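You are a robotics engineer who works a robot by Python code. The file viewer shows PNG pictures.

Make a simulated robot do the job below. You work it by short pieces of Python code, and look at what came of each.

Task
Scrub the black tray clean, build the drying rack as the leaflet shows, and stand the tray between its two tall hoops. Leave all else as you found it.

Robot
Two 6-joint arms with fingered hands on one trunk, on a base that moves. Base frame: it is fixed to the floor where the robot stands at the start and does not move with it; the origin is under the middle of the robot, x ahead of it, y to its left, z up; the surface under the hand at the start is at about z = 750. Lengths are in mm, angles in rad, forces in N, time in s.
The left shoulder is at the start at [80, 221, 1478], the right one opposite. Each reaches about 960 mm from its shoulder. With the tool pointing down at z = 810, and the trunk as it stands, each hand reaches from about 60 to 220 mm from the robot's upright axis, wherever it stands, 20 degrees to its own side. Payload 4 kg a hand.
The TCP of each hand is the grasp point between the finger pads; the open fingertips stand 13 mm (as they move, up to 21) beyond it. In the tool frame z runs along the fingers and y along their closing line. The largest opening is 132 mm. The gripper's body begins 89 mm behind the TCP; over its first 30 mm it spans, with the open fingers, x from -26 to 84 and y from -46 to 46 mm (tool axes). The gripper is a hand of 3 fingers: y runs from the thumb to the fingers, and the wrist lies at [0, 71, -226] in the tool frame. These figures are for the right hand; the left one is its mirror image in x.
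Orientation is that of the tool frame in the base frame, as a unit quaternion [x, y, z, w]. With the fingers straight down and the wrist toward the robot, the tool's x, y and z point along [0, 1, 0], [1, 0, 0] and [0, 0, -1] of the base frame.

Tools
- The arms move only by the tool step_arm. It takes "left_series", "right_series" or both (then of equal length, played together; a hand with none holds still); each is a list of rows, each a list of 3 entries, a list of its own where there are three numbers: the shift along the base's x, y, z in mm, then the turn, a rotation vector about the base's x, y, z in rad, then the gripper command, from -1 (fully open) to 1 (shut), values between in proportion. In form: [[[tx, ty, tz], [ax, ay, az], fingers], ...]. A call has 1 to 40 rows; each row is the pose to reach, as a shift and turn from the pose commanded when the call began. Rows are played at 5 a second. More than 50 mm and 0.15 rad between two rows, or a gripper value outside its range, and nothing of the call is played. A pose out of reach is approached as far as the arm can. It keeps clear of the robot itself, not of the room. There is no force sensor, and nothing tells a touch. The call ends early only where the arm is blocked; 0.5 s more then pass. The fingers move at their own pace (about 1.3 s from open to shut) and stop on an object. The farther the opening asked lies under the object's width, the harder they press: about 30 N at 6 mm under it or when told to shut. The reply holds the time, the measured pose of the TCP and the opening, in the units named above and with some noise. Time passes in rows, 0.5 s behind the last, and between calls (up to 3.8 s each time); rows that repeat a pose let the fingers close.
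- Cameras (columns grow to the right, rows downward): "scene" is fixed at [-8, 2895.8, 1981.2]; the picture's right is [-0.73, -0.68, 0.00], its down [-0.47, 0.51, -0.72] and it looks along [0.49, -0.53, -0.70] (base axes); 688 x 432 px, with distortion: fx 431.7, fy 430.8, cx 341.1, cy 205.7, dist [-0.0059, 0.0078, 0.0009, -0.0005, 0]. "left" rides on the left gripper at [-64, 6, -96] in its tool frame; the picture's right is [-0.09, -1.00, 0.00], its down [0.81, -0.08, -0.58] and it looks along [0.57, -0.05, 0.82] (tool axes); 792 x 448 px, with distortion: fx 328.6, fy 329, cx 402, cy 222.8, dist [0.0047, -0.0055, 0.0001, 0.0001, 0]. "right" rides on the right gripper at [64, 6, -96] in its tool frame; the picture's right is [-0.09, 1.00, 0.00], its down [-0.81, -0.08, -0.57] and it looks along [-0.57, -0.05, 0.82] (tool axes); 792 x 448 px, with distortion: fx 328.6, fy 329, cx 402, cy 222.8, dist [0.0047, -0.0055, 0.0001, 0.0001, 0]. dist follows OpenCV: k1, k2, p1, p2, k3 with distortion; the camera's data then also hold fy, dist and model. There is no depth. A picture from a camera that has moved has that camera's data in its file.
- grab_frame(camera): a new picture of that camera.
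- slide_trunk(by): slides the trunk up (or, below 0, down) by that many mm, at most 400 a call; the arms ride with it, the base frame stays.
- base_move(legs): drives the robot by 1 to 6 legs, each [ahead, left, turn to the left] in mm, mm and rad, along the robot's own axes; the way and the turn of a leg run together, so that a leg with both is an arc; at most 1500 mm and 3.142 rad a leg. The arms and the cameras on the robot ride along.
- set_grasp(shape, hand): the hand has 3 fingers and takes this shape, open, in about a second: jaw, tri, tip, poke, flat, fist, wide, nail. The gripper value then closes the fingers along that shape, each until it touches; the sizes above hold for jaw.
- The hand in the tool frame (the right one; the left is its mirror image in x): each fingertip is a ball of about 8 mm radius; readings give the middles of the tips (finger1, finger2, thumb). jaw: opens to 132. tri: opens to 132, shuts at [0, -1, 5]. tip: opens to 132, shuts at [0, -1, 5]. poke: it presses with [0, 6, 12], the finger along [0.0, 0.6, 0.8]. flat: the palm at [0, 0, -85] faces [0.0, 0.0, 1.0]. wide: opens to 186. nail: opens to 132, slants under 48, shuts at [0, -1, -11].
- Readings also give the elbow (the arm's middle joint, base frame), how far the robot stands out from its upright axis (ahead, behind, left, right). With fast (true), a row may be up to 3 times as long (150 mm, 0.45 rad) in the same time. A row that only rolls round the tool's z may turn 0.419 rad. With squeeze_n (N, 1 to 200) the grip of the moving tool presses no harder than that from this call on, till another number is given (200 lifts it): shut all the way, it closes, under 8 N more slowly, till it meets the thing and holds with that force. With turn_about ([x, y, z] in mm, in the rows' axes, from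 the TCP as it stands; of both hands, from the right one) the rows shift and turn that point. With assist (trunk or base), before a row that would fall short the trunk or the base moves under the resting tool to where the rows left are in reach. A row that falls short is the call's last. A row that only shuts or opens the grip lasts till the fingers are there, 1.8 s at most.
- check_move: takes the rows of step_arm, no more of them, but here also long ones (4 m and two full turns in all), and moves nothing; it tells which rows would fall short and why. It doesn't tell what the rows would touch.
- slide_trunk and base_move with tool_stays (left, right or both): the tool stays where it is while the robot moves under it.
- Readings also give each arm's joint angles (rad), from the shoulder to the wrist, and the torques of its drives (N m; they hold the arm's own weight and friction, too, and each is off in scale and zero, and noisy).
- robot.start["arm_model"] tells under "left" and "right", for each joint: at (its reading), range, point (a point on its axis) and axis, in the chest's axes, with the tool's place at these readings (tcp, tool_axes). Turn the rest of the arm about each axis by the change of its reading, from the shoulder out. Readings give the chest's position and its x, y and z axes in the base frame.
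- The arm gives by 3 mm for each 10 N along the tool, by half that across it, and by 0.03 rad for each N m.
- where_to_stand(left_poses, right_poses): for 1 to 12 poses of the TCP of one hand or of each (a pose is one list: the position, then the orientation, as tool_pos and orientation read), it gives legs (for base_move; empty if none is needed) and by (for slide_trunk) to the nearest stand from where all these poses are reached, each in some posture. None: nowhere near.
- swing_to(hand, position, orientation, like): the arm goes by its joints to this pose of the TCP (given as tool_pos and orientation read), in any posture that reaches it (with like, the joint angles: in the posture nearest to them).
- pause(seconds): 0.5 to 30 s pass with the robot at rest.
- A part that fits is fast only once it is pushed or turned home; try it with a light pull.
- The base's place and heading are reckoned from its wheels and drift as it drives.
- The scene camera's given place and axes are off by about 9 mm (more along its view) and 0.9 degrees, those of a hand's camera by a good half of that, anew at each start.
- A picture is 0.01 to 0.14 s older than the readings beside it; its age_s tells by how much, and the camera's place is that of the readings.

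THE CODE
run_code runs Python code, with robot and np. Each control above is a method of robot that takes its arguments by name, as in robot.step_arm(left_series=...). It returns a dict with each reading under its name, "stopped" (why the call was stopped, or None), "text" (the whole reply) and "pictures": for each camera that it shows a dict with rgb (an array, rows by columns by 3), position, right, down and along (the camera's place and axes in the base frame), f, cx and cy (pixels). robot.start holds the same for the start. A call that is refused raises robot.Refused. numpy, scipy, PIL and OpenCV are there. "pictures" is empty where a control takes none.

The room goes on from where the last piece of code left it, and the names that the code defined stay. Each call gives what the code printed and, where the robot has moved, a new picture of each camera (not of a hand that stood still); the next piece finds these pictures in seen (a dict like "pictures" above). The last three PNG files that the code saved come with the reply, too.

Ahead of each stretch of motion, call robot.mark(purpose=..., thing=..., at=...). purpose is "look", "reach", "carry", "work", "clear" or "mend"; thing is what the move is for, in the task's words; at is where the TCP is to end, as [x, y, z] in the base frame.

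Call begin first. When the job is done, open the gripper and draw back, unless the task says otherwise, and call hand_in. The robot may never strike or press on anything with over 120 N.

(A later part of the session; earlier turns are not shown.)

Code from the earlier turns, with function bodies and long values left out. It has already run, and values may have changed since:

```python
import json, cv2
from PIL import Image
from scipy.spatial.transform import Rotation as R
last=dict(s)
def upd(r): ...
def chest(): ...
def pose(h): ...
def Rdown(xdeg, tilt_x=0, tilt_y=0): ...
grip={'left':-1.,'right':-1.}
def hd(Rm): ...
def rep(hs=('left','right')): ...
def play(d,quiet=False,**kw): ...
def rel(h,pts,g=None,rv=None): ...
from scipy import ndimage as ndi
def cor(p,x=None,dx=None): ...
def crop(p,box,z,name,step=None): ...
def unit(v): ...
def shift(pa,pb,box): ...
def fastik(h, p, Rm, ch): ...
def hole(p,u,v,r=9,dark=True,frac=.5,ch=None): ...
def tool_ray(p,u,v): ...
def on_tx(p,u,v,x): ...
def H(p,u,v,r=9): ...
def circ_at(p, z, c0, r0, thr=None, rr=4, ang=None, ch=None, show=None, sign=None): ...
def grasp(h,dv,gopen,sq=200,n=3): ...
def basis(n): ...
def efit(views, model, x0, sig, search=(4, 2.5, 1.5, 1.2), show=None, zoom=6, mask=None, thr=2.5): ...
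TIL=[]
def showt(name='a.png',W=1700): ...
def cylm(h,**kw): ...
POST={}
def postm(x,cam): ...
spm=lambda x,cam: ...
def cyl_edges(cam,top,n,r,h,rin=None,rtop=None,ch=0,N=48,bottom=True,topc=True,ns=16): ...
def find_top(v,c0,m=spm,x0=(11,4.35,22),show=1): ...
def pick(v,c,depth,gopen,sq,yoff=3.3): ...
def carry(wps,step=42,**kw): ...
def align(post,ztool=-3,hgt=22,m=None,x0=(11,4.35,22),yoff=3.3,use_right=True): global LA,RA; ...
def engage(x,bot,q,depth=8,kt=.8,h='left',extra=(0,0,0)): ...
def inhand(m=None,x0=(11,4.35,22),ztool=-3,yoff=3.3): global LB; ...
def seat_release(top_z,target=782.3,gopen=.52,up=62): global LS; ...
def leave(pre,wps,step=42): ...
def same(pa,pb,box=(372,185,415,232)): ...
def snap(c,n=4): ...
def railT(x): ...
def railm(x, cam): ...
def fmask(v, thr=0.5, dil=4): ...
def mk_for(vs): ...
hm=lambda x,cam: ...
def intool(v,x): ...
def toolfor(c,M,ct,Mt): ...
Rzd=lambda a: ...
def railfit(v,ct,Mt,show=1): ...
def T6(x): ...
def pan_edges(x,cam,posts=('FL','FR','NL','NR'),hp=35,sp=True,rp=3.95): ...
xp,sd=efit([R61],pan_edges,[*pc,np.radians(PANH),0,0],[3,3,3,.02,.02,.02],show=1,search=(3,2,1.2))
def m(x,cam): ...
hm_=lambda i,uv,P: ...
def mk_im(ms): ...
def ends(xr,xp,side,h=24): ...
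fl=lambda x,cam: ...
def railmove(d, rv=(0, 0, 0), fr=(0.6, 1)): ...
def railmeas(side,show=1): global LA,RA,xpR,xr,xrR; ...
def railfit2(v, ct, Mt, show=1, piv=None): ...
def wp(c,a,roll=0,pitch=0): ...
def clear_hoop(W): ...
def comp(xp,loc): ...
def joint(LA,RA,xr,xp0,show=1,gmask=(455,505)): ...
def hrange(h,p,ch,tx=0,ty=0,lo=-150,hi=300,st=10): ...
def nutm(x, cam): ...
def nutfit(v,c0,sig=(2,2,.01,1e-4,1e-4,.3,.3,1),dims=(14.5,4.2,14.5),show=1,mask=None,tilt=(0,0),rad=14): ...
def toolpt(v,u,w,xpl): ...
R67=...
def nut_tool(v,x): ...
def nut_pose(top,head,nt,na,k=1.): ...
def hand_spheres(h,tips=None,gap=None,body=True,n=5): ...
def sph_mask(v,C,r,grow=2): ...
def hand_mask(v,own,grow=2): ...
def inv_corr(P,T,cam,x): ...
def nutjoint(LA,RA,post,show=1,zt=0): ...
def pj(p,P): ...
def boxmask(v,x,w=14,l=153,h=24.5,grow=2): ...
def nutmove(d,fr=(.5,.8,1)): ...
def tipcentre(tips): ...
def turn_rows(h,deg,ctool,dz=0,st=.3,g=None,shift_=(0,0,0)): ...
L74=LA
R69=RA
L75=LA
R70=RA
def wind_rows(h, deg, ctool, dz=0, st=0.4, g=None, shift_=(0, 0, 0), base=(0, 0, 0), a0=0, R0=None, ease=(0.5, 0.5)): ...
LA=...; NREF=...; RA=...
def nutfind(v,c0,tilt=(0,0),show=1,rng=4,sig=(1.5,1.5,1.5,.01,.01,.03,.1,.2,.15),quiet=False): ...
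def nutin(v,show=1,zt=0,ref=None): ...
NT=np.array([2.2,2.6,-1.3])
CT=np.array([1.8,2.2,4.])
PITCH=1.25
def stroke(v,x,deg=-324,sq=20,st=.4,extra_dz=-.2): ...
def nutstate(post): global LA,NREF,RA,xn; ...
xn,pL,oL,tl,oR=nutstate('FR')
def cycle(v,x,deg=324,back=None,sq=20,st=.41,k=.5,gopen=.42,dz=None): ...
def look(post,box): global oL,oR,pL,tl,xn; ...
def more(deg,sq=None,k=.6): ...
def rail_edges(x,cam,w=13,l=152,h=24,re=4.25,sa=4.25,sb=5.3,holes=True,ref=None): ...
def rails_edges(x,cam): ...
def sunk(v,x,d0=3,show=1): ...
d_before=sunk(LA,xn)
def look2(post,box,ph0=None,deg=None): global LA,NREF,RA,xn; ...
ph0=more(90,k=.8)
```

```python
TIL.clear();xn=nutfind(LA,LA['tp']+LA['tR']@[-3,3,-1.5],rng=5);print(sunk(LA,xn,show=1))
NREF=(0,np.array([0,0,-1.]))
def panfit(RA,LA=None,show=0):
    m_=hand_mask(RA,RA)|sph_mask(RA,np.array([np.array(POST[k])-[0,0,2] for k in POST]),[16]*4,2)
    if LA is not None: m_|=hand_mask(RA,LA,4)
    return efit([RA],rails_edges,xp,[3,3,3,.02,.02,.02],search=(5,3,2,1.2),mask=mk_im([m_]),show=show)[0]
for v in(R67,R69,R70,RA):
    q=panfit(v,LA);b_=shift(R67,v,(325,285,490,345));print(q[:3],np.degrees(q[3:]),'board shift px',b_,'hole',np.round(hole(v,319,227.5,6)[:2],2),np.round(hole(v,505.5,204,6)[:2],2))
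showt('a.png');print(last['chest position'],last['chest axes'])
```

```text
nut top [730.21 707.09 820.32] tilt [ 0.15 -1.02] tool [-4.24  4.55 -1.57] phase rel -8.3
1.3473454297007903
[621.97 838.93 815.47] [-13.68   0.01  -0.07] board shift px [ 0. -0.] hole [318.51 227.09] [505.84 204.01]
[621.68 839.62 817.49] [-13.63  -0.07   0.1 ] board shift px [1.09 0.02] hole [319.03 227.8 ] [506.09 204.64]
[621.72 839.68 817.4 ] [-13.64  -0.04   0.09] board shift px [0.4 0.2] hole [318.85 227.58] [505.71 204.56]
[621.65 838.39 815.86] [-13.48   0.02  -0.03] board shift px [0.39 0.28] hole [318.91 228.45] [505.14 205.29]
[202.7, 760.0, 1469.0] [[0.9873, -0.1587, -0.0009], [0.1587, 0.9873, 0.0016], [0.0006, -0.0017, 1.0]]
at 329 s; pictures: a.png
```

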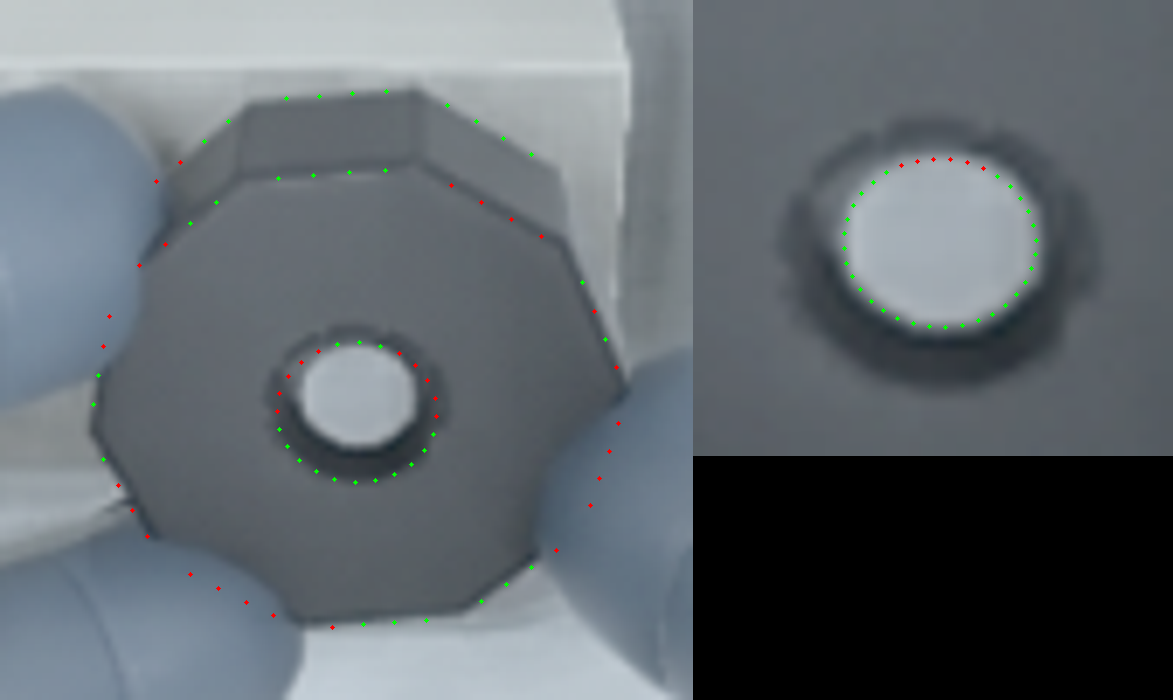

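```python
DONE=['FR'];n3=np.array([892,1083.7,775.2]);Rn=Rdown(-52);e=n3+[0,0,36]-Rn@[2.2,2.6,0]
robot.mark(purpose='clear',thing='nut',at=[734.,709.,852.])
play({'left_series':[[[0,0,0],[0,0,0],.55],[[0,0,0],[0,0,0],.38],[[0,0,14],[0,0,.05],.38],[[1,6,34],[0,0,.15],.38]]});snap('left')
robot.mark(purpose='reach',thing='nut',at=list(map(float,n3)))
carry([([765,830,856],Rdown(-78),.38),([835,980,846],Rdown(-58),.38),(e,Rn,.38)],step=44)
L76=snap('left');R71=snap('right');TIL.clear();xn=nutfind(L76,n3,rng=6,sig=(1.5,1.5,1,.005,.005,.03,.1,.2,.15));showt('a.png');crop(R71,(240,180,340,290),7,'b.png')
ch=chest();print('        '+''.join('%-5d'%a for a in range(-150,300,50)))
for z in(1480,1490,1500,1510,1520):
    c_=(ch[0]+[0,0,z-ch[0][2]],ch[1])
    for zz in(817,838): print(z,zz,hrange('left',[*POST['FL'][:2],zz],c_)[:-1])
```

```text
left [738.  713.5 853. ] head -100.5 z [-0.001, 0.002, -1.0] gap 41.5 q [-0.443, 0.119, 0.0, 1.496, -0.321, -0.984, -2.632] tq [-1.44, 12.14, 0.12, 7.26, -0.17, 0.15, 0.03]
left [ 893.7 1086.6  811.4] head -51.8 z [-0.002, 0.001, -1.0] gap 41.5 q [0.305, 0.457, 0.0, 0.892, -0.473, -0.775, -2.379] tq [-1.55, 16.9, -0.61, 5.79, -0.26, 0.1, -0.08]
nut top [ 892.53 1081.97  775.76] tilt [ 0.14 -0.03] tool [ 4.25  3.81 34.06] phase rel -5.6
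        -150 -100 -50  0    50   100  150  200  250  
1480 817 #####.################+++################.##
1480 838 #####.##############+......+#############.##
1490 817 #####.###################################.##
1490 838 #####.##############++...++##############.##
1500 817 #####.###################################.##
1500 838 #####.################+++################.##
1510 817 #####.###################################.##
1510 838 #####.###################################.##
1520 817 #####.###################################.##
1520 838 #####.###################################.##
at 335 s; pictures: scene, left, a.png, b.png
```

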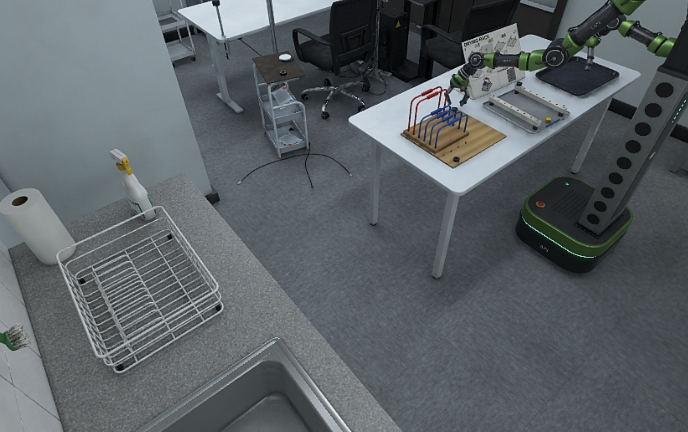

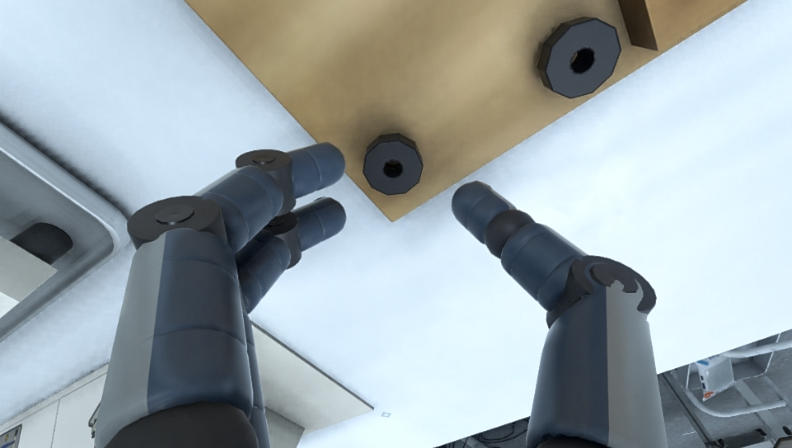

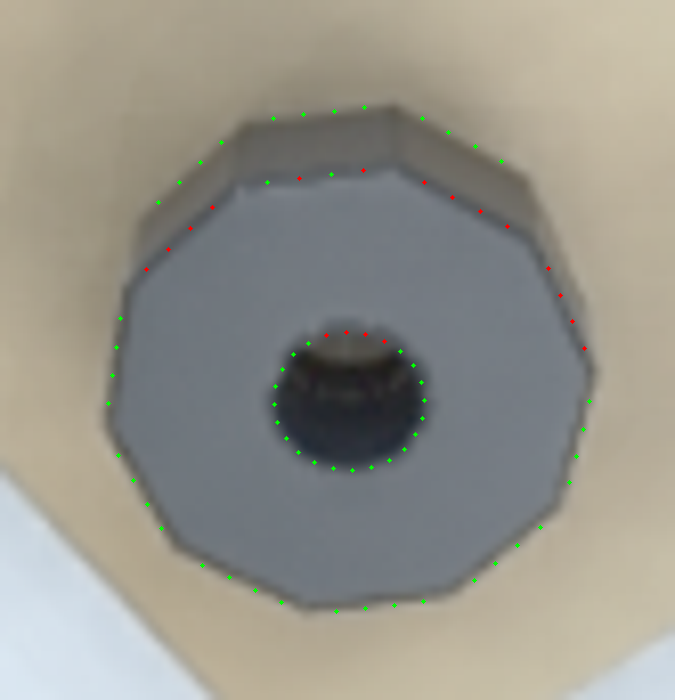

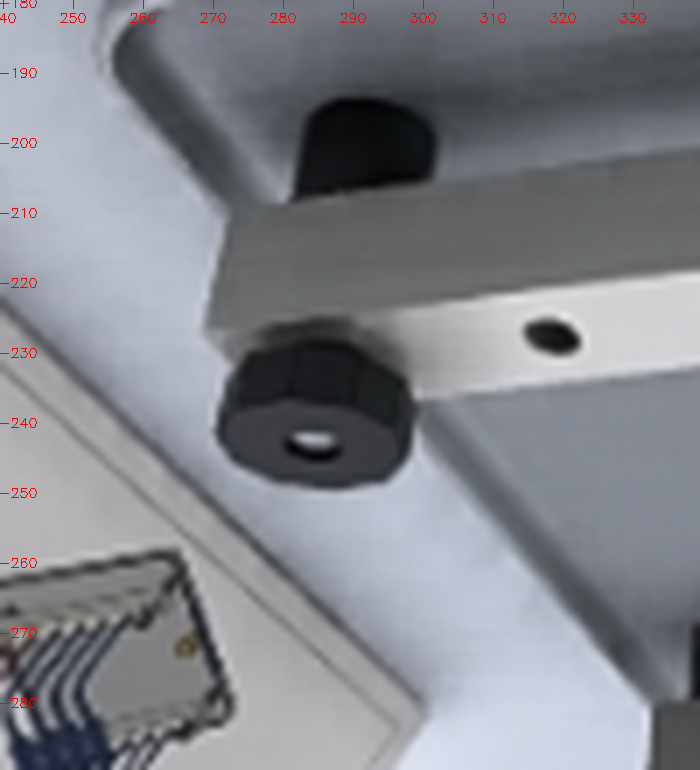

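```python
def pick_nut(v,x,zt=-.1,gopen=.42,sq=14,maxturn=18):
    ph=(np.degrees(x[8])-hd(v['tR'])-2+18)%36-18;ph=np.clip(ph,-maxturn,maxturn);Rg=Rdown(hd(v['tR'])+ph)
    dv=x[:3]-Rg@[2.2,2.6,zt]-v['tp'];rv=R.from_matrix(Rg@v['tR'].T).as_rotvec()
    pts=[np.r_[dv[:2]*a,dv[2]*b] for a,b in[(.6,.4),(1,.82),(1,1),(1,1),(1,1)]]
    dd=rel('left',pts,g=[gopen]*3+[gopen+.15,1],rv=[rv*.45,rv*.9,rv,rv,rv]);t=robot.check_move(**dd)['text']
    if not t.startswith('every'): print(t);raise Exception('unreachable')
    play(dd,squeeze_n=sq);print(last['left_fingertips'])
pick_nut(L76,xn)
robot.mark(purpose='carry',thing='nut',at=[780.,903.,825.])
upd(robot.slide_trunk(by=46));L77=snap('left');TIL.clear();NREF=None;xn=nutin(L77);showt('a.png');rep()
```

```text
left [ 893.7 1083.   777.6] head -59.6 z [-0.005, -0.001, -1.0] gap 21.8 q [0.314, 0.508, 0.0, 0.7, -0.438, -0.592, -2.475] tq [-0.88, 17.52, -0.41, 5.86, 0.11, 0.17, 0.01]
[[-11.8, 17.2, 4.5], [11.5, 19.3, 5.0], [-0.2, -18.6, 2.7]]
nut top [ 892.63 1080.78  822.53] tilt [ 0.33 -2.23] tool [ 2.37  2.36 -0.18] phase rel -0.2
left [ 893.46 1084.02  822.35] head -59.5 z [-0.005, 0.0, -1.0] gap 20.6 q [0.314, 0.504, 0.0, 0.709, -0.436, -0.597, -2.48] tq [-0.95, 16.87, -0.67, 5.72, 0.08, 0.04, -0.14]
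right [537.7 558.  983.4] head -108.4 z [0.11, 0.358, -0.927] gap 131.9 q [0.003, -0.492, 0.0, 2.25, 0.22, -1.012, -2.889] tq [-0.33, 0.13, 0.68, 11.66, 0.07, 0.35, -0.13]
at 339 s; pictures: scene, right, left, a.png
```

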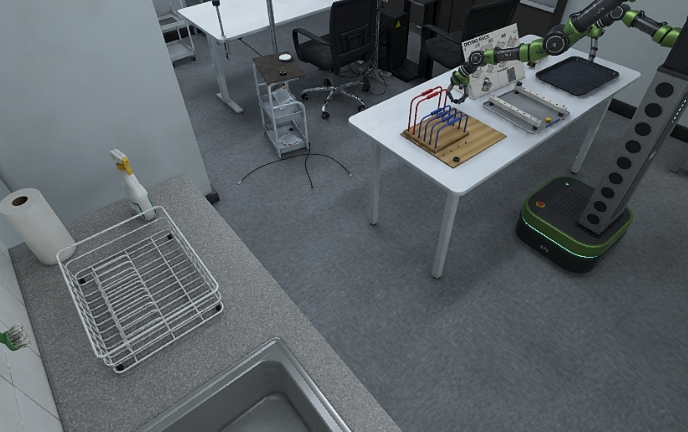

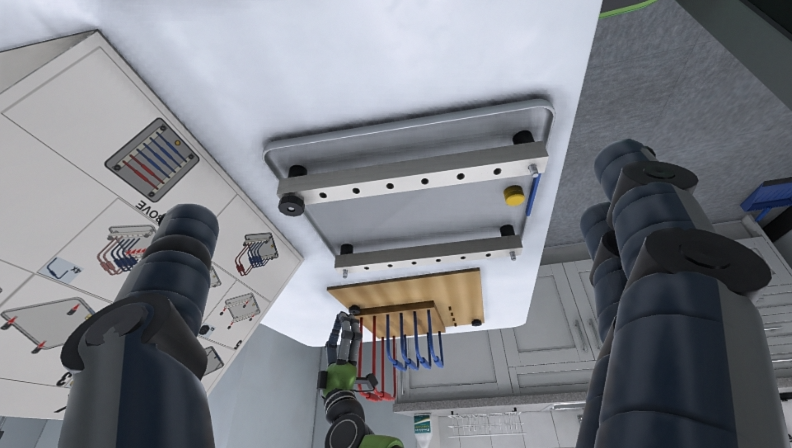

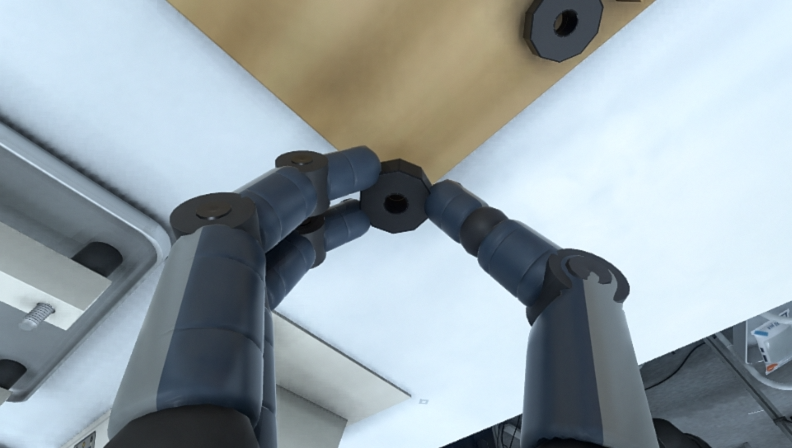

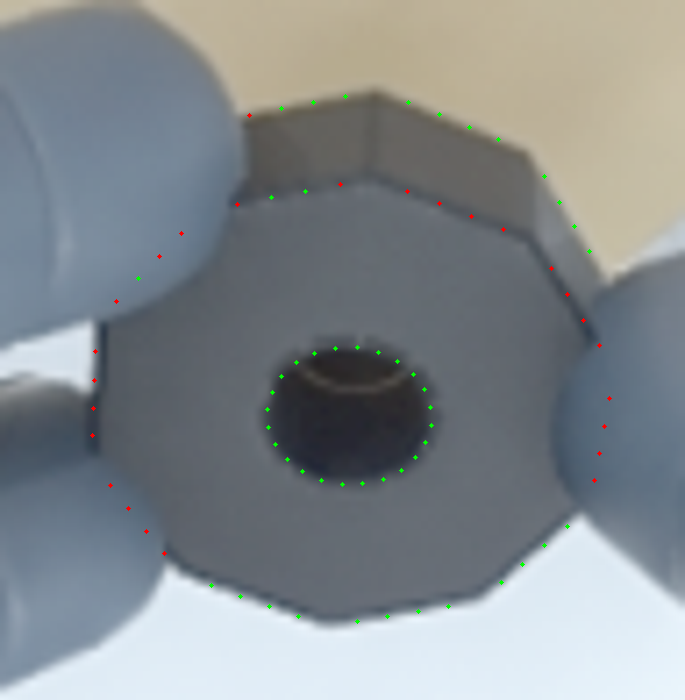

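```python
def carry_wind(keys,nt,step=38,ast=.38,h='left',run=True,g=None):
    # keys: (nut top position, heading change in deg from now)
    p0,R0=pose(h);K=[(p0+R0@nt,0.)]+[(np.array(k[0],float),float(k[1])) for k in keys]
    L=[max(np.linalg.norm(K[i+1][0]-K[i][0])/step,abs(np.radians(K[i+1][1]-K[i][1]))/ast,.5) for i in range(len(K)-1)];cum=np.r_[0,np.cumsum(L)];N=int(np.ceil(cum[-1]))+1
    w=np.ones(N);w[0]=.6;w[-1]=.45;rows=[]
    for t in np.cumsum(w)/w.sum()*cum[-1]:
        c=np.array([np.interp(t,cum,[k[0][i] for k in K]) for i in range(3)]);a=np.radians(np.interp(t,cum,[k[1] for k in K]))
        rows.append([list(map(float,c-R.from_rotvec([0,0,a]).apply(R0@nt)-p0)),[0.,0.,float(a)],float(grip[h] if g is None else g)])
    t=robot.check_move(**{h+'_series':rows})['text'];print(len(rows),t[:260])
    if run and t.startswith('every'): play({h+'_series':rows},fast=True);return True
nt,na=nut_tool(L77,xn);top=np.array(POST['FL'])+[0,0,21]
ok=carry_wind([([860,1030,842],20),(top+[10,22,4],75),(top+[0,0,2],130),(top,308)],nt)
if ok:
    NREF=(nt,na);LA=snap('left');RA=snap('right');TIL.clear();xn,pL,oL,tl,oR=nutjoint(LA,RA,'FL');showt('a.png')
```

```text
17 every row is in reach
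left fingertips at the last pose, as now bent (base frame): [[772.0, 921.0, 834.0], [761.0, 899.0, 834.0], [799.0, 897.0, 836.0]]
left [782.6 903.5 838.2] head -111.5 z [0.001, -0.004, -1.0] gap 21.6 q [0.066, 0.073, 0.0, 1.375, 0.26, -0.784, 2.74] tq [-1.07, 10.26, -0.4, 6.67, 0.28, 0.38, -0.01]
nut top [777.93 900.45 838.27] tilt [0.13 1.22] tool [2.16 2.77 0.19] phase rel -0.8
left : bottom-post [ 1.46 -0.71  7.22] tilt [-0.3   1.31] pan [620.19 835.61 816.22] [-13.39   0.14   0.09]
right: bottom-post [ 2.31 -0.86  7.96] ray [ 0.31  0.87 -0.38]
at 343 s; pictures: scene, left, a.png
```

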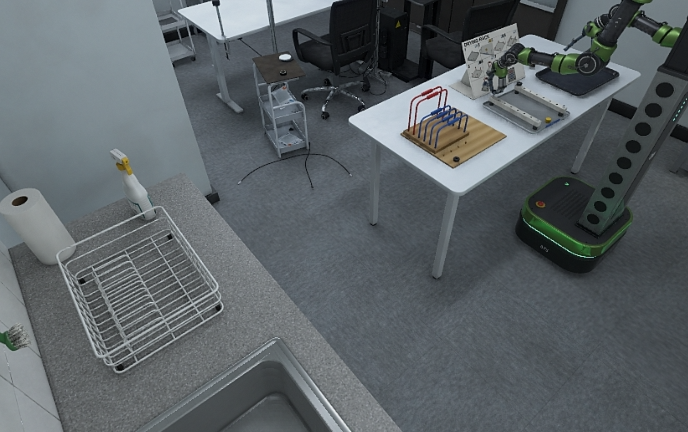

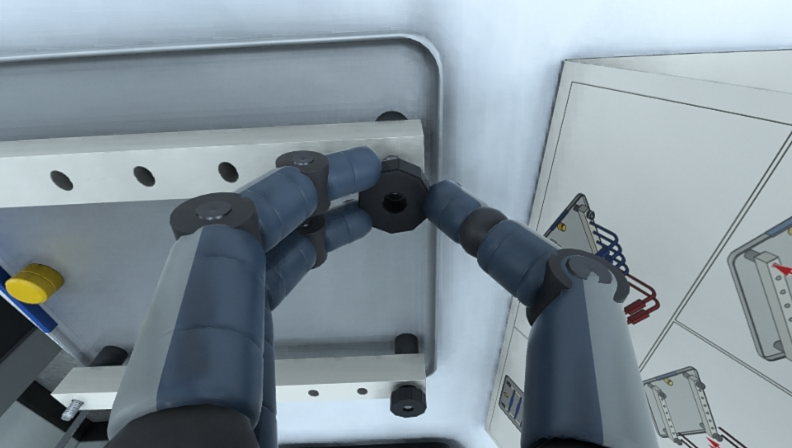

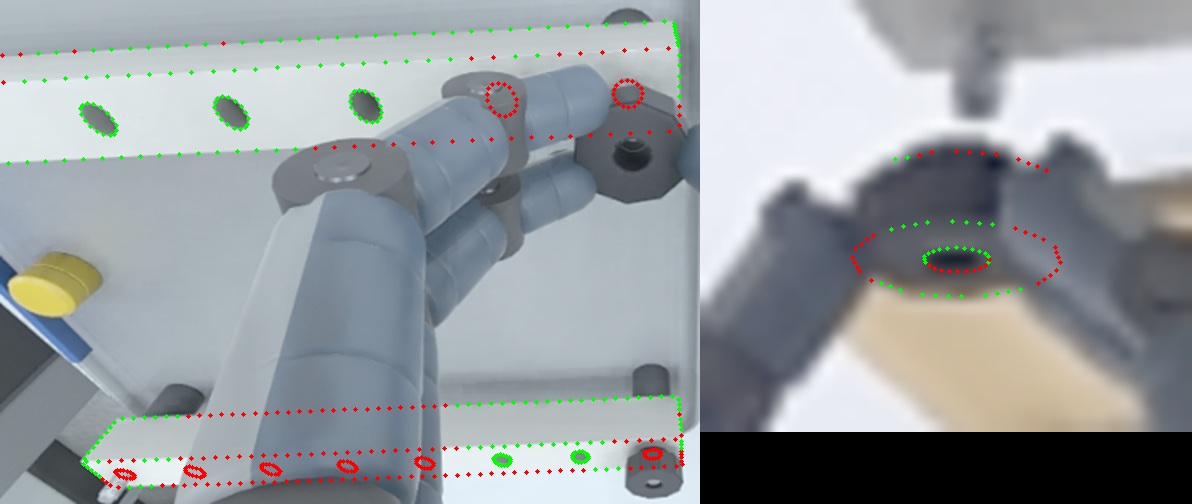

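```python
nutmove([-1.4,.3,-15.3],fr=(.3,.52,.78,1))
BOX={'FL':(300,220,400,330)}
look2('FL',BOX['FL'])
```

```text
F [-2.7  -0.79  5.2 ]
nut top [778.15 901.91 824.24] tilt [ 1.87 -0.09] tool [ 2.25  2.35 -0.01] phase rel -1.2
tip below top 6.60
[[-11.8, 15.3, 4.2], [12.1, 17.8, 4.0], [-0.2, -18.4, 2.5]]
at 344 s; pictures: scene, left, b.png
```

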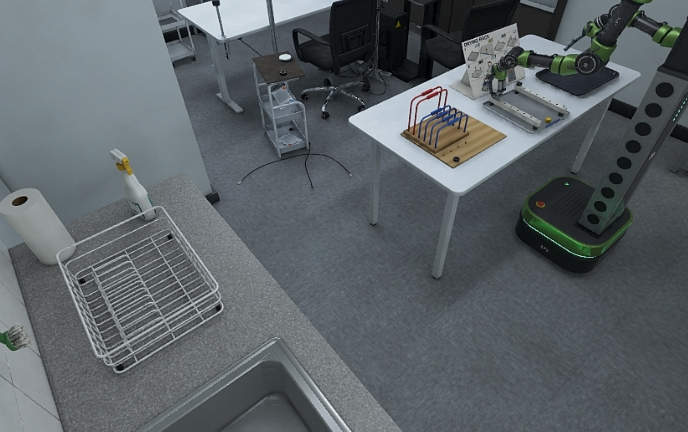

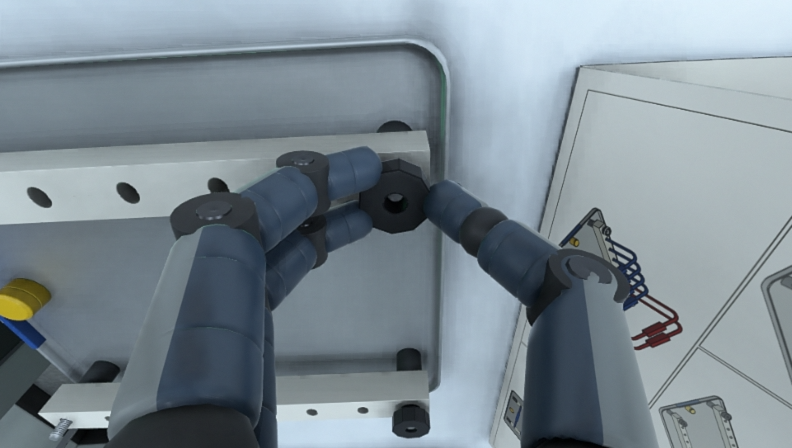

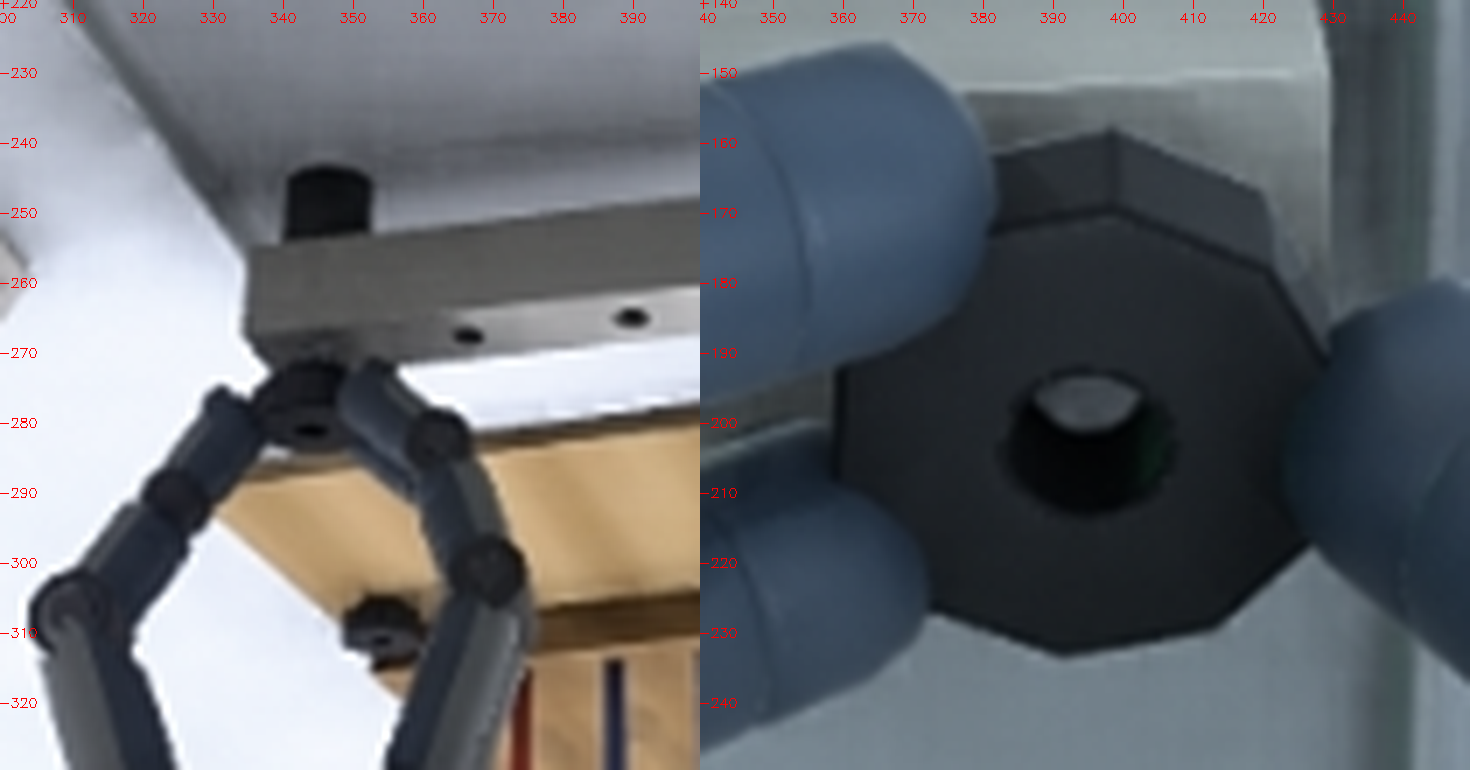

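```python
robot.mark(purpose='work',thing='nut',at=[780.,903.,818.])
def first_stroke(deg,sq=20):
    rows=wind_rows('left',-deg,CT,dz=-PITCH*deg/360,g=1,st=.4,R0=LA['tR']);t=robot.check_move(left_series=rows)['text']
    if not t.startswith('every'): print(t);raise Exception('unreachable')
    play({'left_series':rows},squeeze_n=sq)
first_stroke(335);look2('FL',BOX['FL'])
if abs(LA['tR'].T@(xn[:3]-LA['tp'])-NT).max()<3 and sunk(LA,xn,show=0)<6:
    cycle(LA,xn);look2('FL',BOX['FL'])
```

```text
left [780.  904.8 823.4] head -86.7 z [-0.006, 0.003, -1.0] gap 20.0 q [-0.009, 0.082, 0.0, 1.321, -0.22, -0.731, -2.803] tq [0.23, 9.21, -0.34, 5.65, 0.05, 0.17, -0.17]
nut top [778.65 902.51 822.12] tilt [0.98 1.53] tool [ 2.05  1.97 -0.16] phase rel -1.0
tip below top 5.72
[[-11.4, 14.0, 4.3], [12.3, 14.5, 3.5], [-0.2, -18.4, 2.5]]
left [780.7 904.2 821.4] head -86.4 z [-0.004, -0.002, -1.0] gap 19.7 q [-0.009, 0.082, 0.0, 1.311, -0.222, -0.723, -2.794] tq [-0.18, 8.4, 0.17, 6.39, -0.06, -0.43, -0.25]
nut top [778.6  900.85 822.2 ] tilt [0.65 0.72] tool [ 2.29  2.44 -1.64] phase rel 2.0
tip below top 4.52
[[-12.1, 15.9, 5.2], [11.8, 15.5, 4.9], [-0.2, -18.4, 2.5]]
at 357 s; pictures: scene, left, b.png
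```

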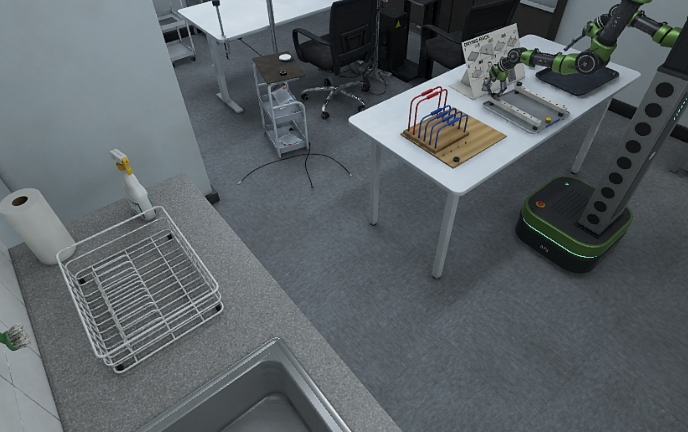

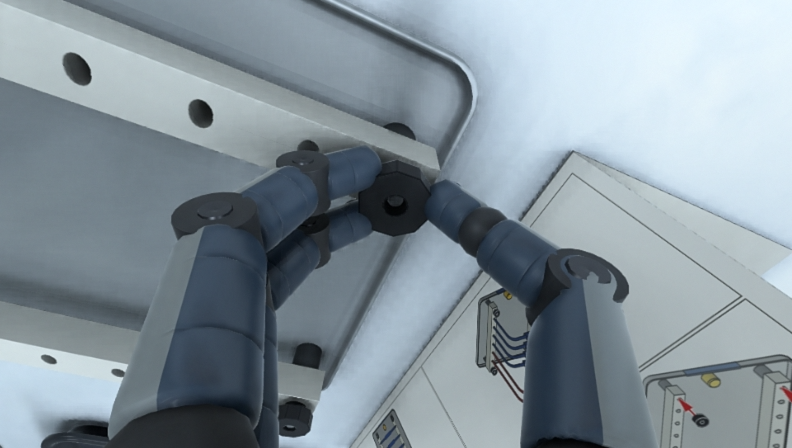

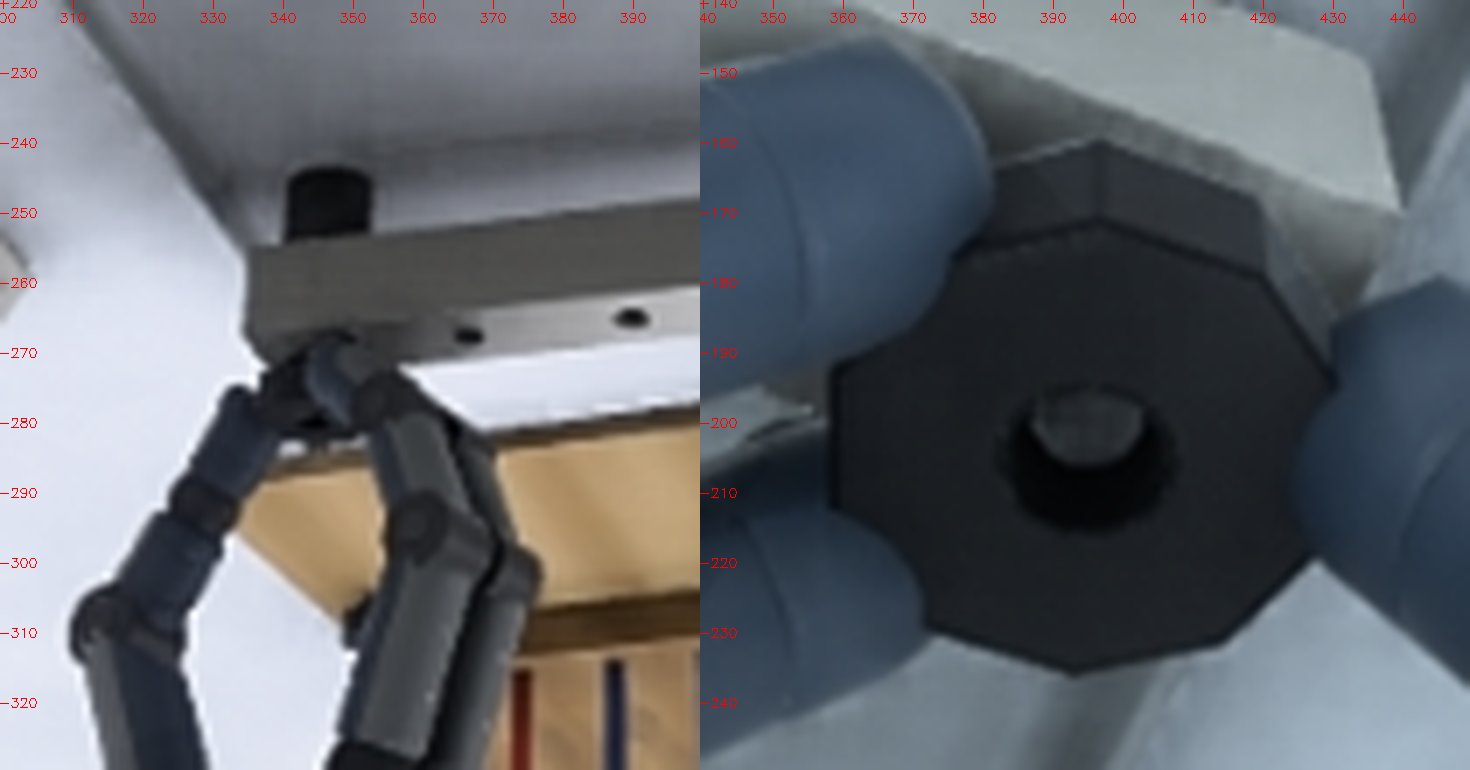

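```python
NT=np.array([2.2,2.6,-.2])
for i in range(2):
    cycle(LA,xn);look2('FL',BOX['FL'])
    if abs(LA['tR'].T@(xn[:3]-LA['tp'])-NT).max()>3: break
```

```text
left [780.7 904.2 821.2] head -86.6 z [-0.006, -0.003, -1.0] gap 22.4 q [-0.005, 0.086, 0.0, 1.307, -0.215, -0.723, -2.803] tq [0.0, 10.0, -0.42, 6.5, 0.01, 0.21, -0.21]
nut top [778.44 902.72 819.98] tilt [1.41 1.75] tool [ 2.06  2.41 -0.99] phase rel 8.3
tip below top 3.32
[[-11.5, 15.9, 3.8], [12.1, 16.2, 4.3], [-0.2, -18.4, 2.5]]
left [781.7 904.3 819.5] head -86.4 z [-0.003, -0.003, -1.0] gap 20.8 q [-0.007, 0.084, 0.0, 1.307, -0.218, -0.717, -2.8] tq [-1.25, 9.36, -0.21, 5.81, -0.12, -0.28, -0.17]
nut top [777.95 902.51 821.04] tilt [1.02 0.85] tool [ 1.51  3.01 -1.75] phase rel 9.6
tip below top 2.04
[[-12.2, 16.2, 5.4], [12.1, 16.2, 4.3], [-0.2, -16.4, 2.7]]
at 374 s; pictures: scene, b.png
```

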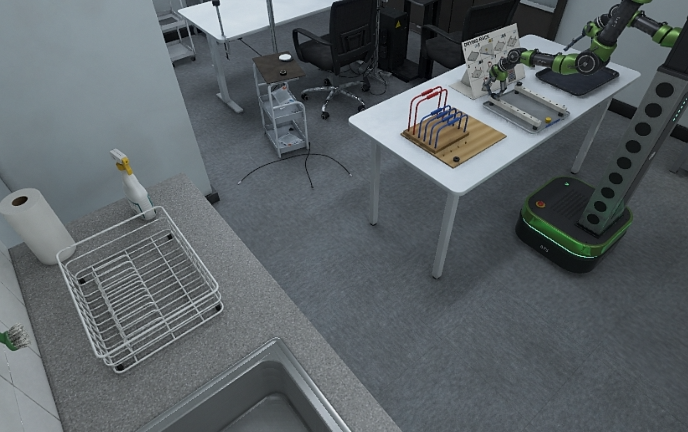

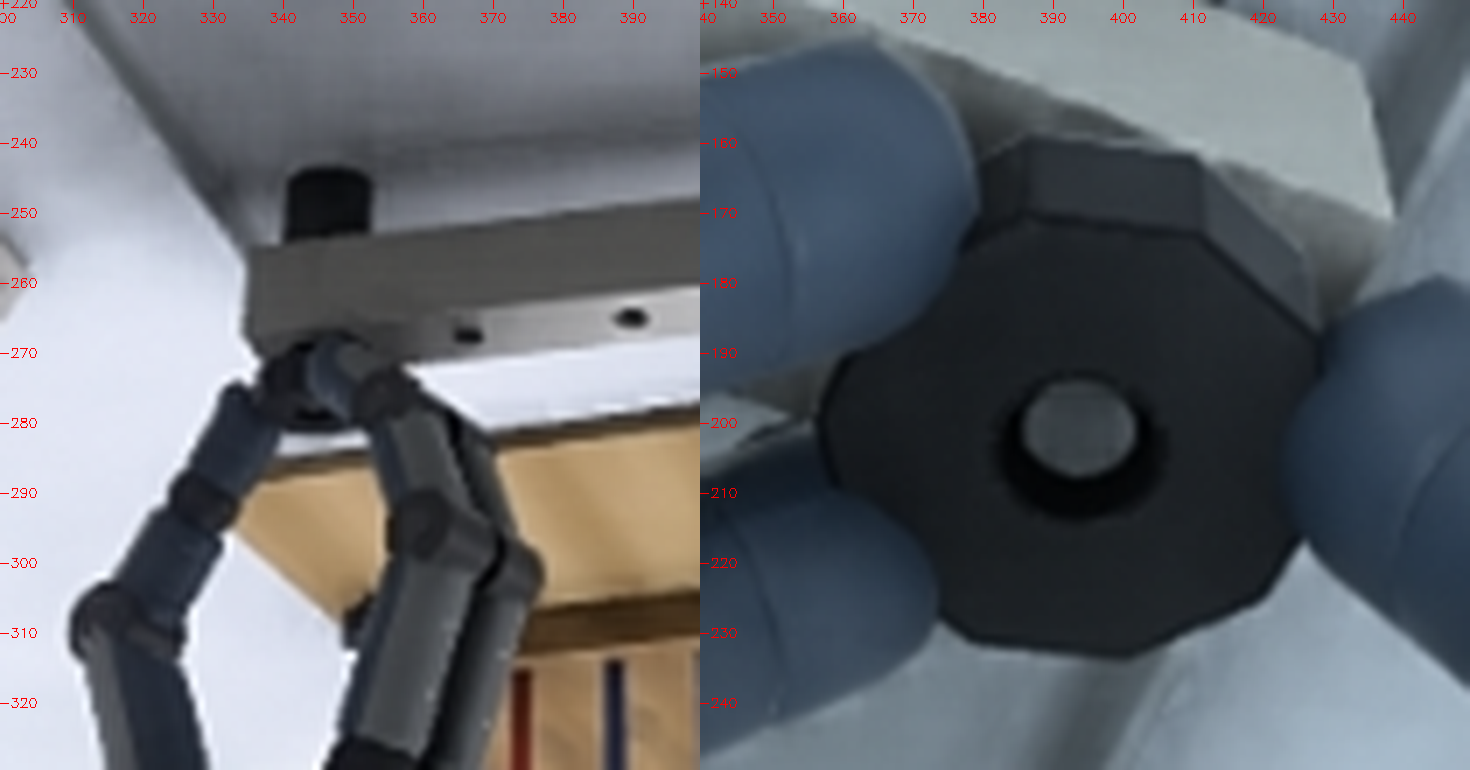

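```python
ph0=np.degrees(xn[8]);cycle(LA,xn,deg=220,back=296,k=.5);look2('FL',BOX['FL'],ph0,220)
```

```text
left [778.4 905.4 820.5] head -10.1 z [-0.002, -0.002, -1.0] gap 19.3 q [-0.122, 0.29, 0.0, 1.037, -0.698, -1.45, -1.333] tq [-1.74, 12.32, -0.04, 5.61, -0.51, -0.83, -0.52]
nut top [780.42 903.92 820.29] tilt [ 1.58 -0.95] tool [ 2.98  3.17 -0.04] phase rel 13.3
tip below top 1.44
nut turned 27.9 (mod 36), hand 4.0 (mod 36)
[[-12.2, 16.2, 5.4], [12.9, 18.1, 4.8], [-0.6, -18.1, 3.7]]
at 382 s; pictures: scene, left, b.png
```

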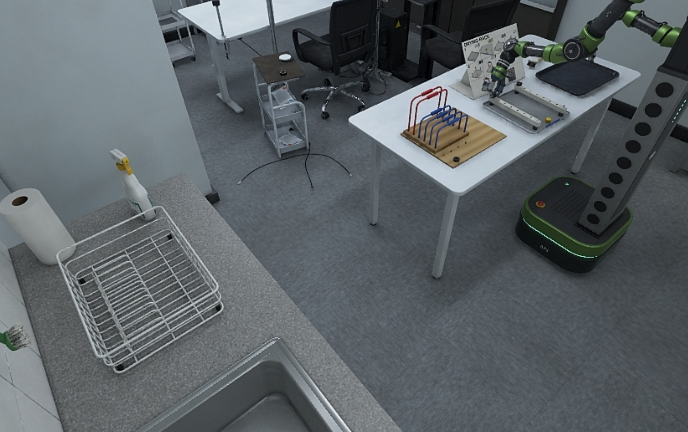

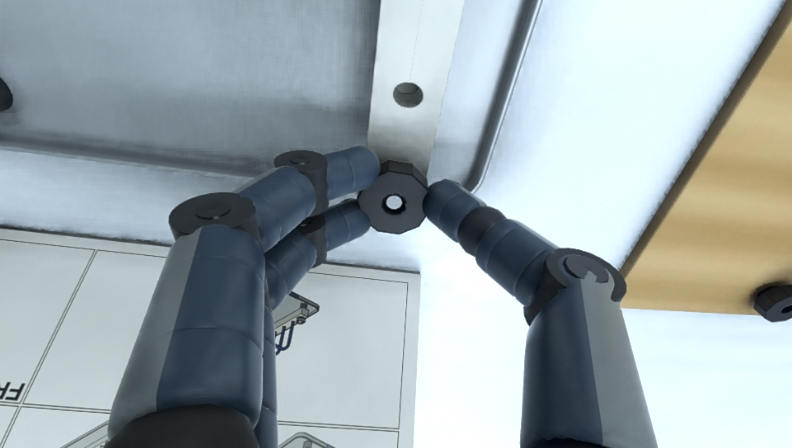

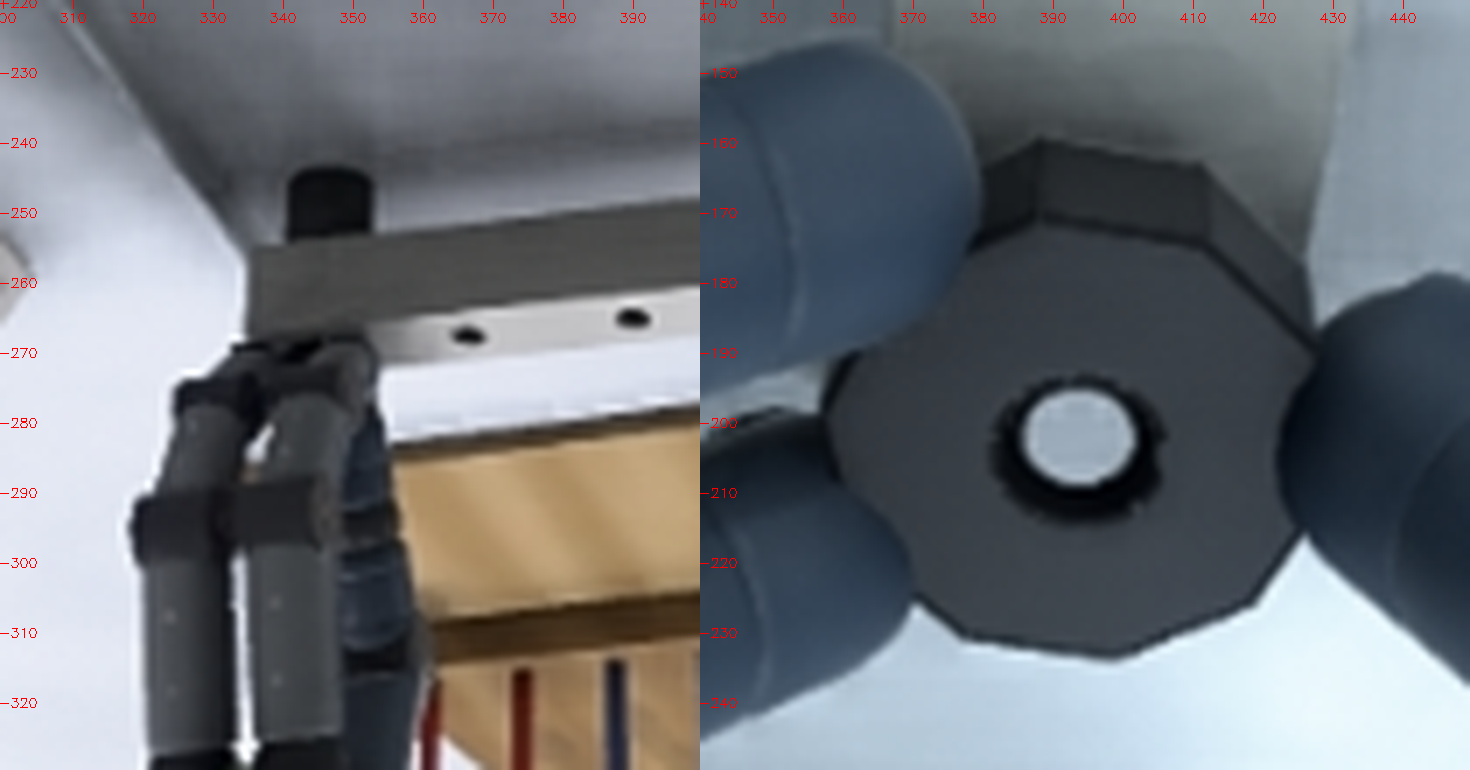

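```python
def look3(post,ph0,deg):
    global LA,RA,xn
    LA=snap('left');RA=snap('right');TIL.clear();xn=nutfind(LA,LA['tp']+LA['tR']@[1.5,2.8,-.8],rng=7)
    print('tip below top %.2f'%sunk(LA,xn),'nut turned %.1f (mod 36), hand %.1f'%((ph0-np.degrees(xn[8])+4)%36-4,deg),last['left_fingertips']);showt('b.png')
ph0=more(54,k=.3);look3('FL',ph0,54)
```

```text
left [782.6 904.5 821.1] head -63.8 z [0.002, -0.001, -1.0] gap 18.9 q [-0.07, 0.117, 0.0, 1.269, -0.555, -0.887, -2.208] tq [1.47, 8.94, -0.38, 5.68, -1.28, -0.58, -0.97]
nut top [778.75 902.17 819.72] tilt [0.18 0.53] tool [0.48 3.17 0.24] phase rel 13.6
tip below top 0.97 nut turned 17.4 (mod 36), hand 54.0 [[-12.5, 17.4, 5.0], [10.9, 15.6, 5.2], [-0.6, -17.3, 4.1]]
at 384 s; pictures: scene, left, b.png
```

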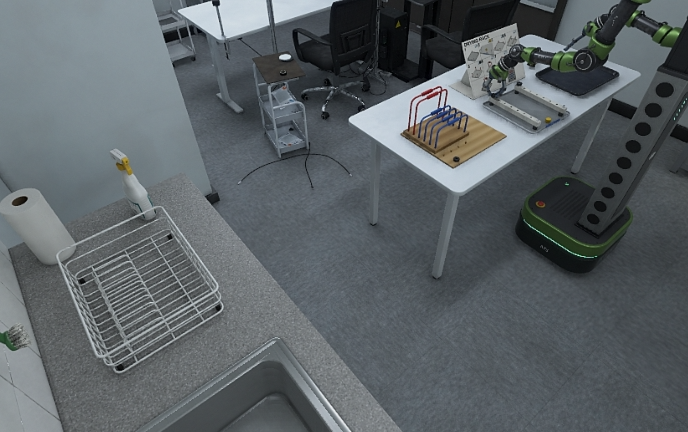

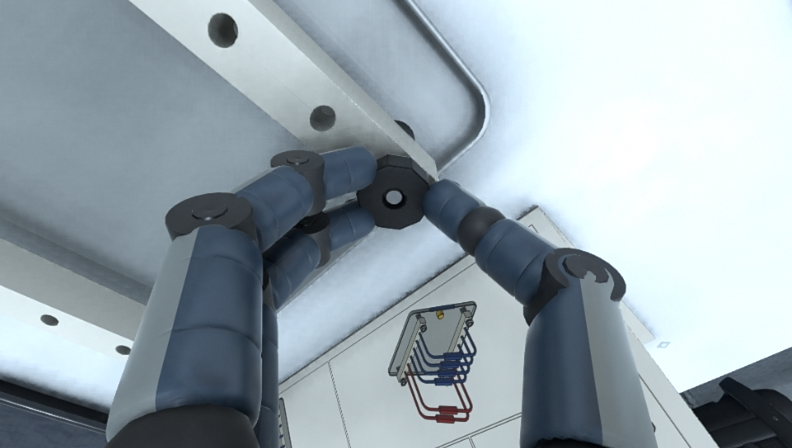

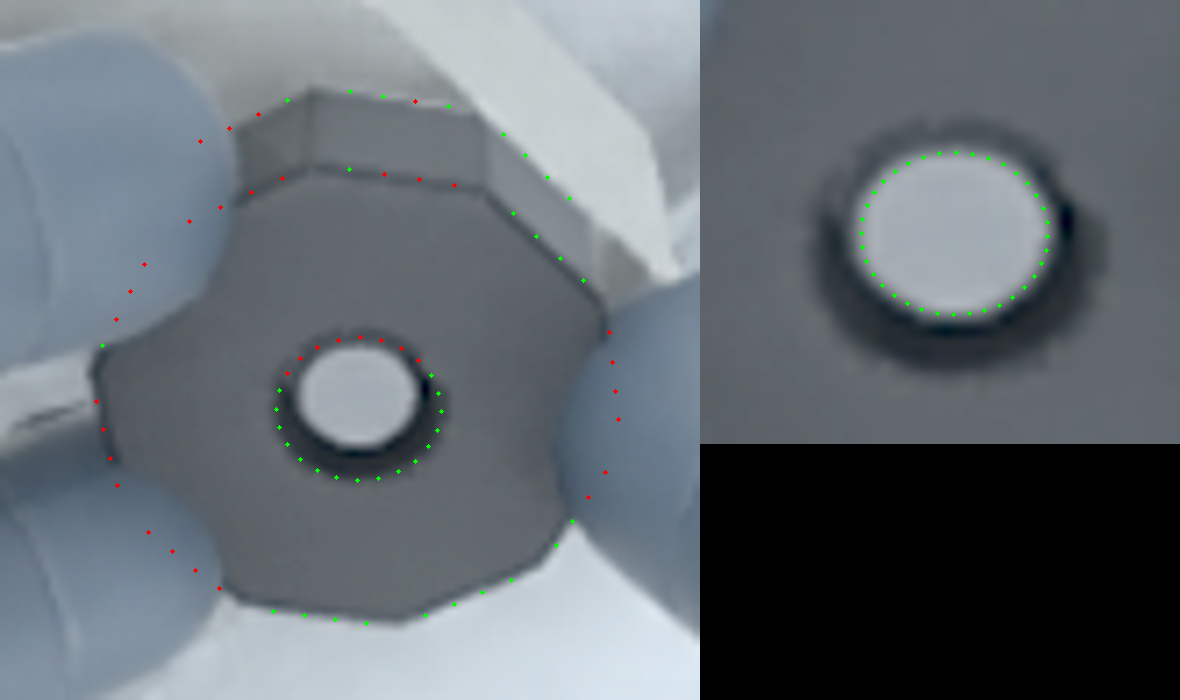

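```python
L78=LA;ph0=more(22,k=0);look3('FL',ph0,22)
```

```text
left [782.6 902.8 820.7] head -85.7 z [-0.001, -0.004, -1.0] gap 19.8 q [-0.01, 0.086, 0.0, 1.307, -0.232, -0.721, -2.772] tq [2.76, 9.38, 0.06, 5.81, -1.88, -0.66, -1.19]
nut top [778.36 903.32 821.59] tilt [-0.12 -0.18] tool [-1.86  3.88 -1.59] phase rel 5.6
tip below top 1.46 nut turned 29.8 (mod 36), hand 22.0 [[-12.3, 18.6, 4.4], [10.9, 15.6, 5.2], [-0.6, -17.3, 4.1]]
at 385 s; pictures: scene, left, b.png
```

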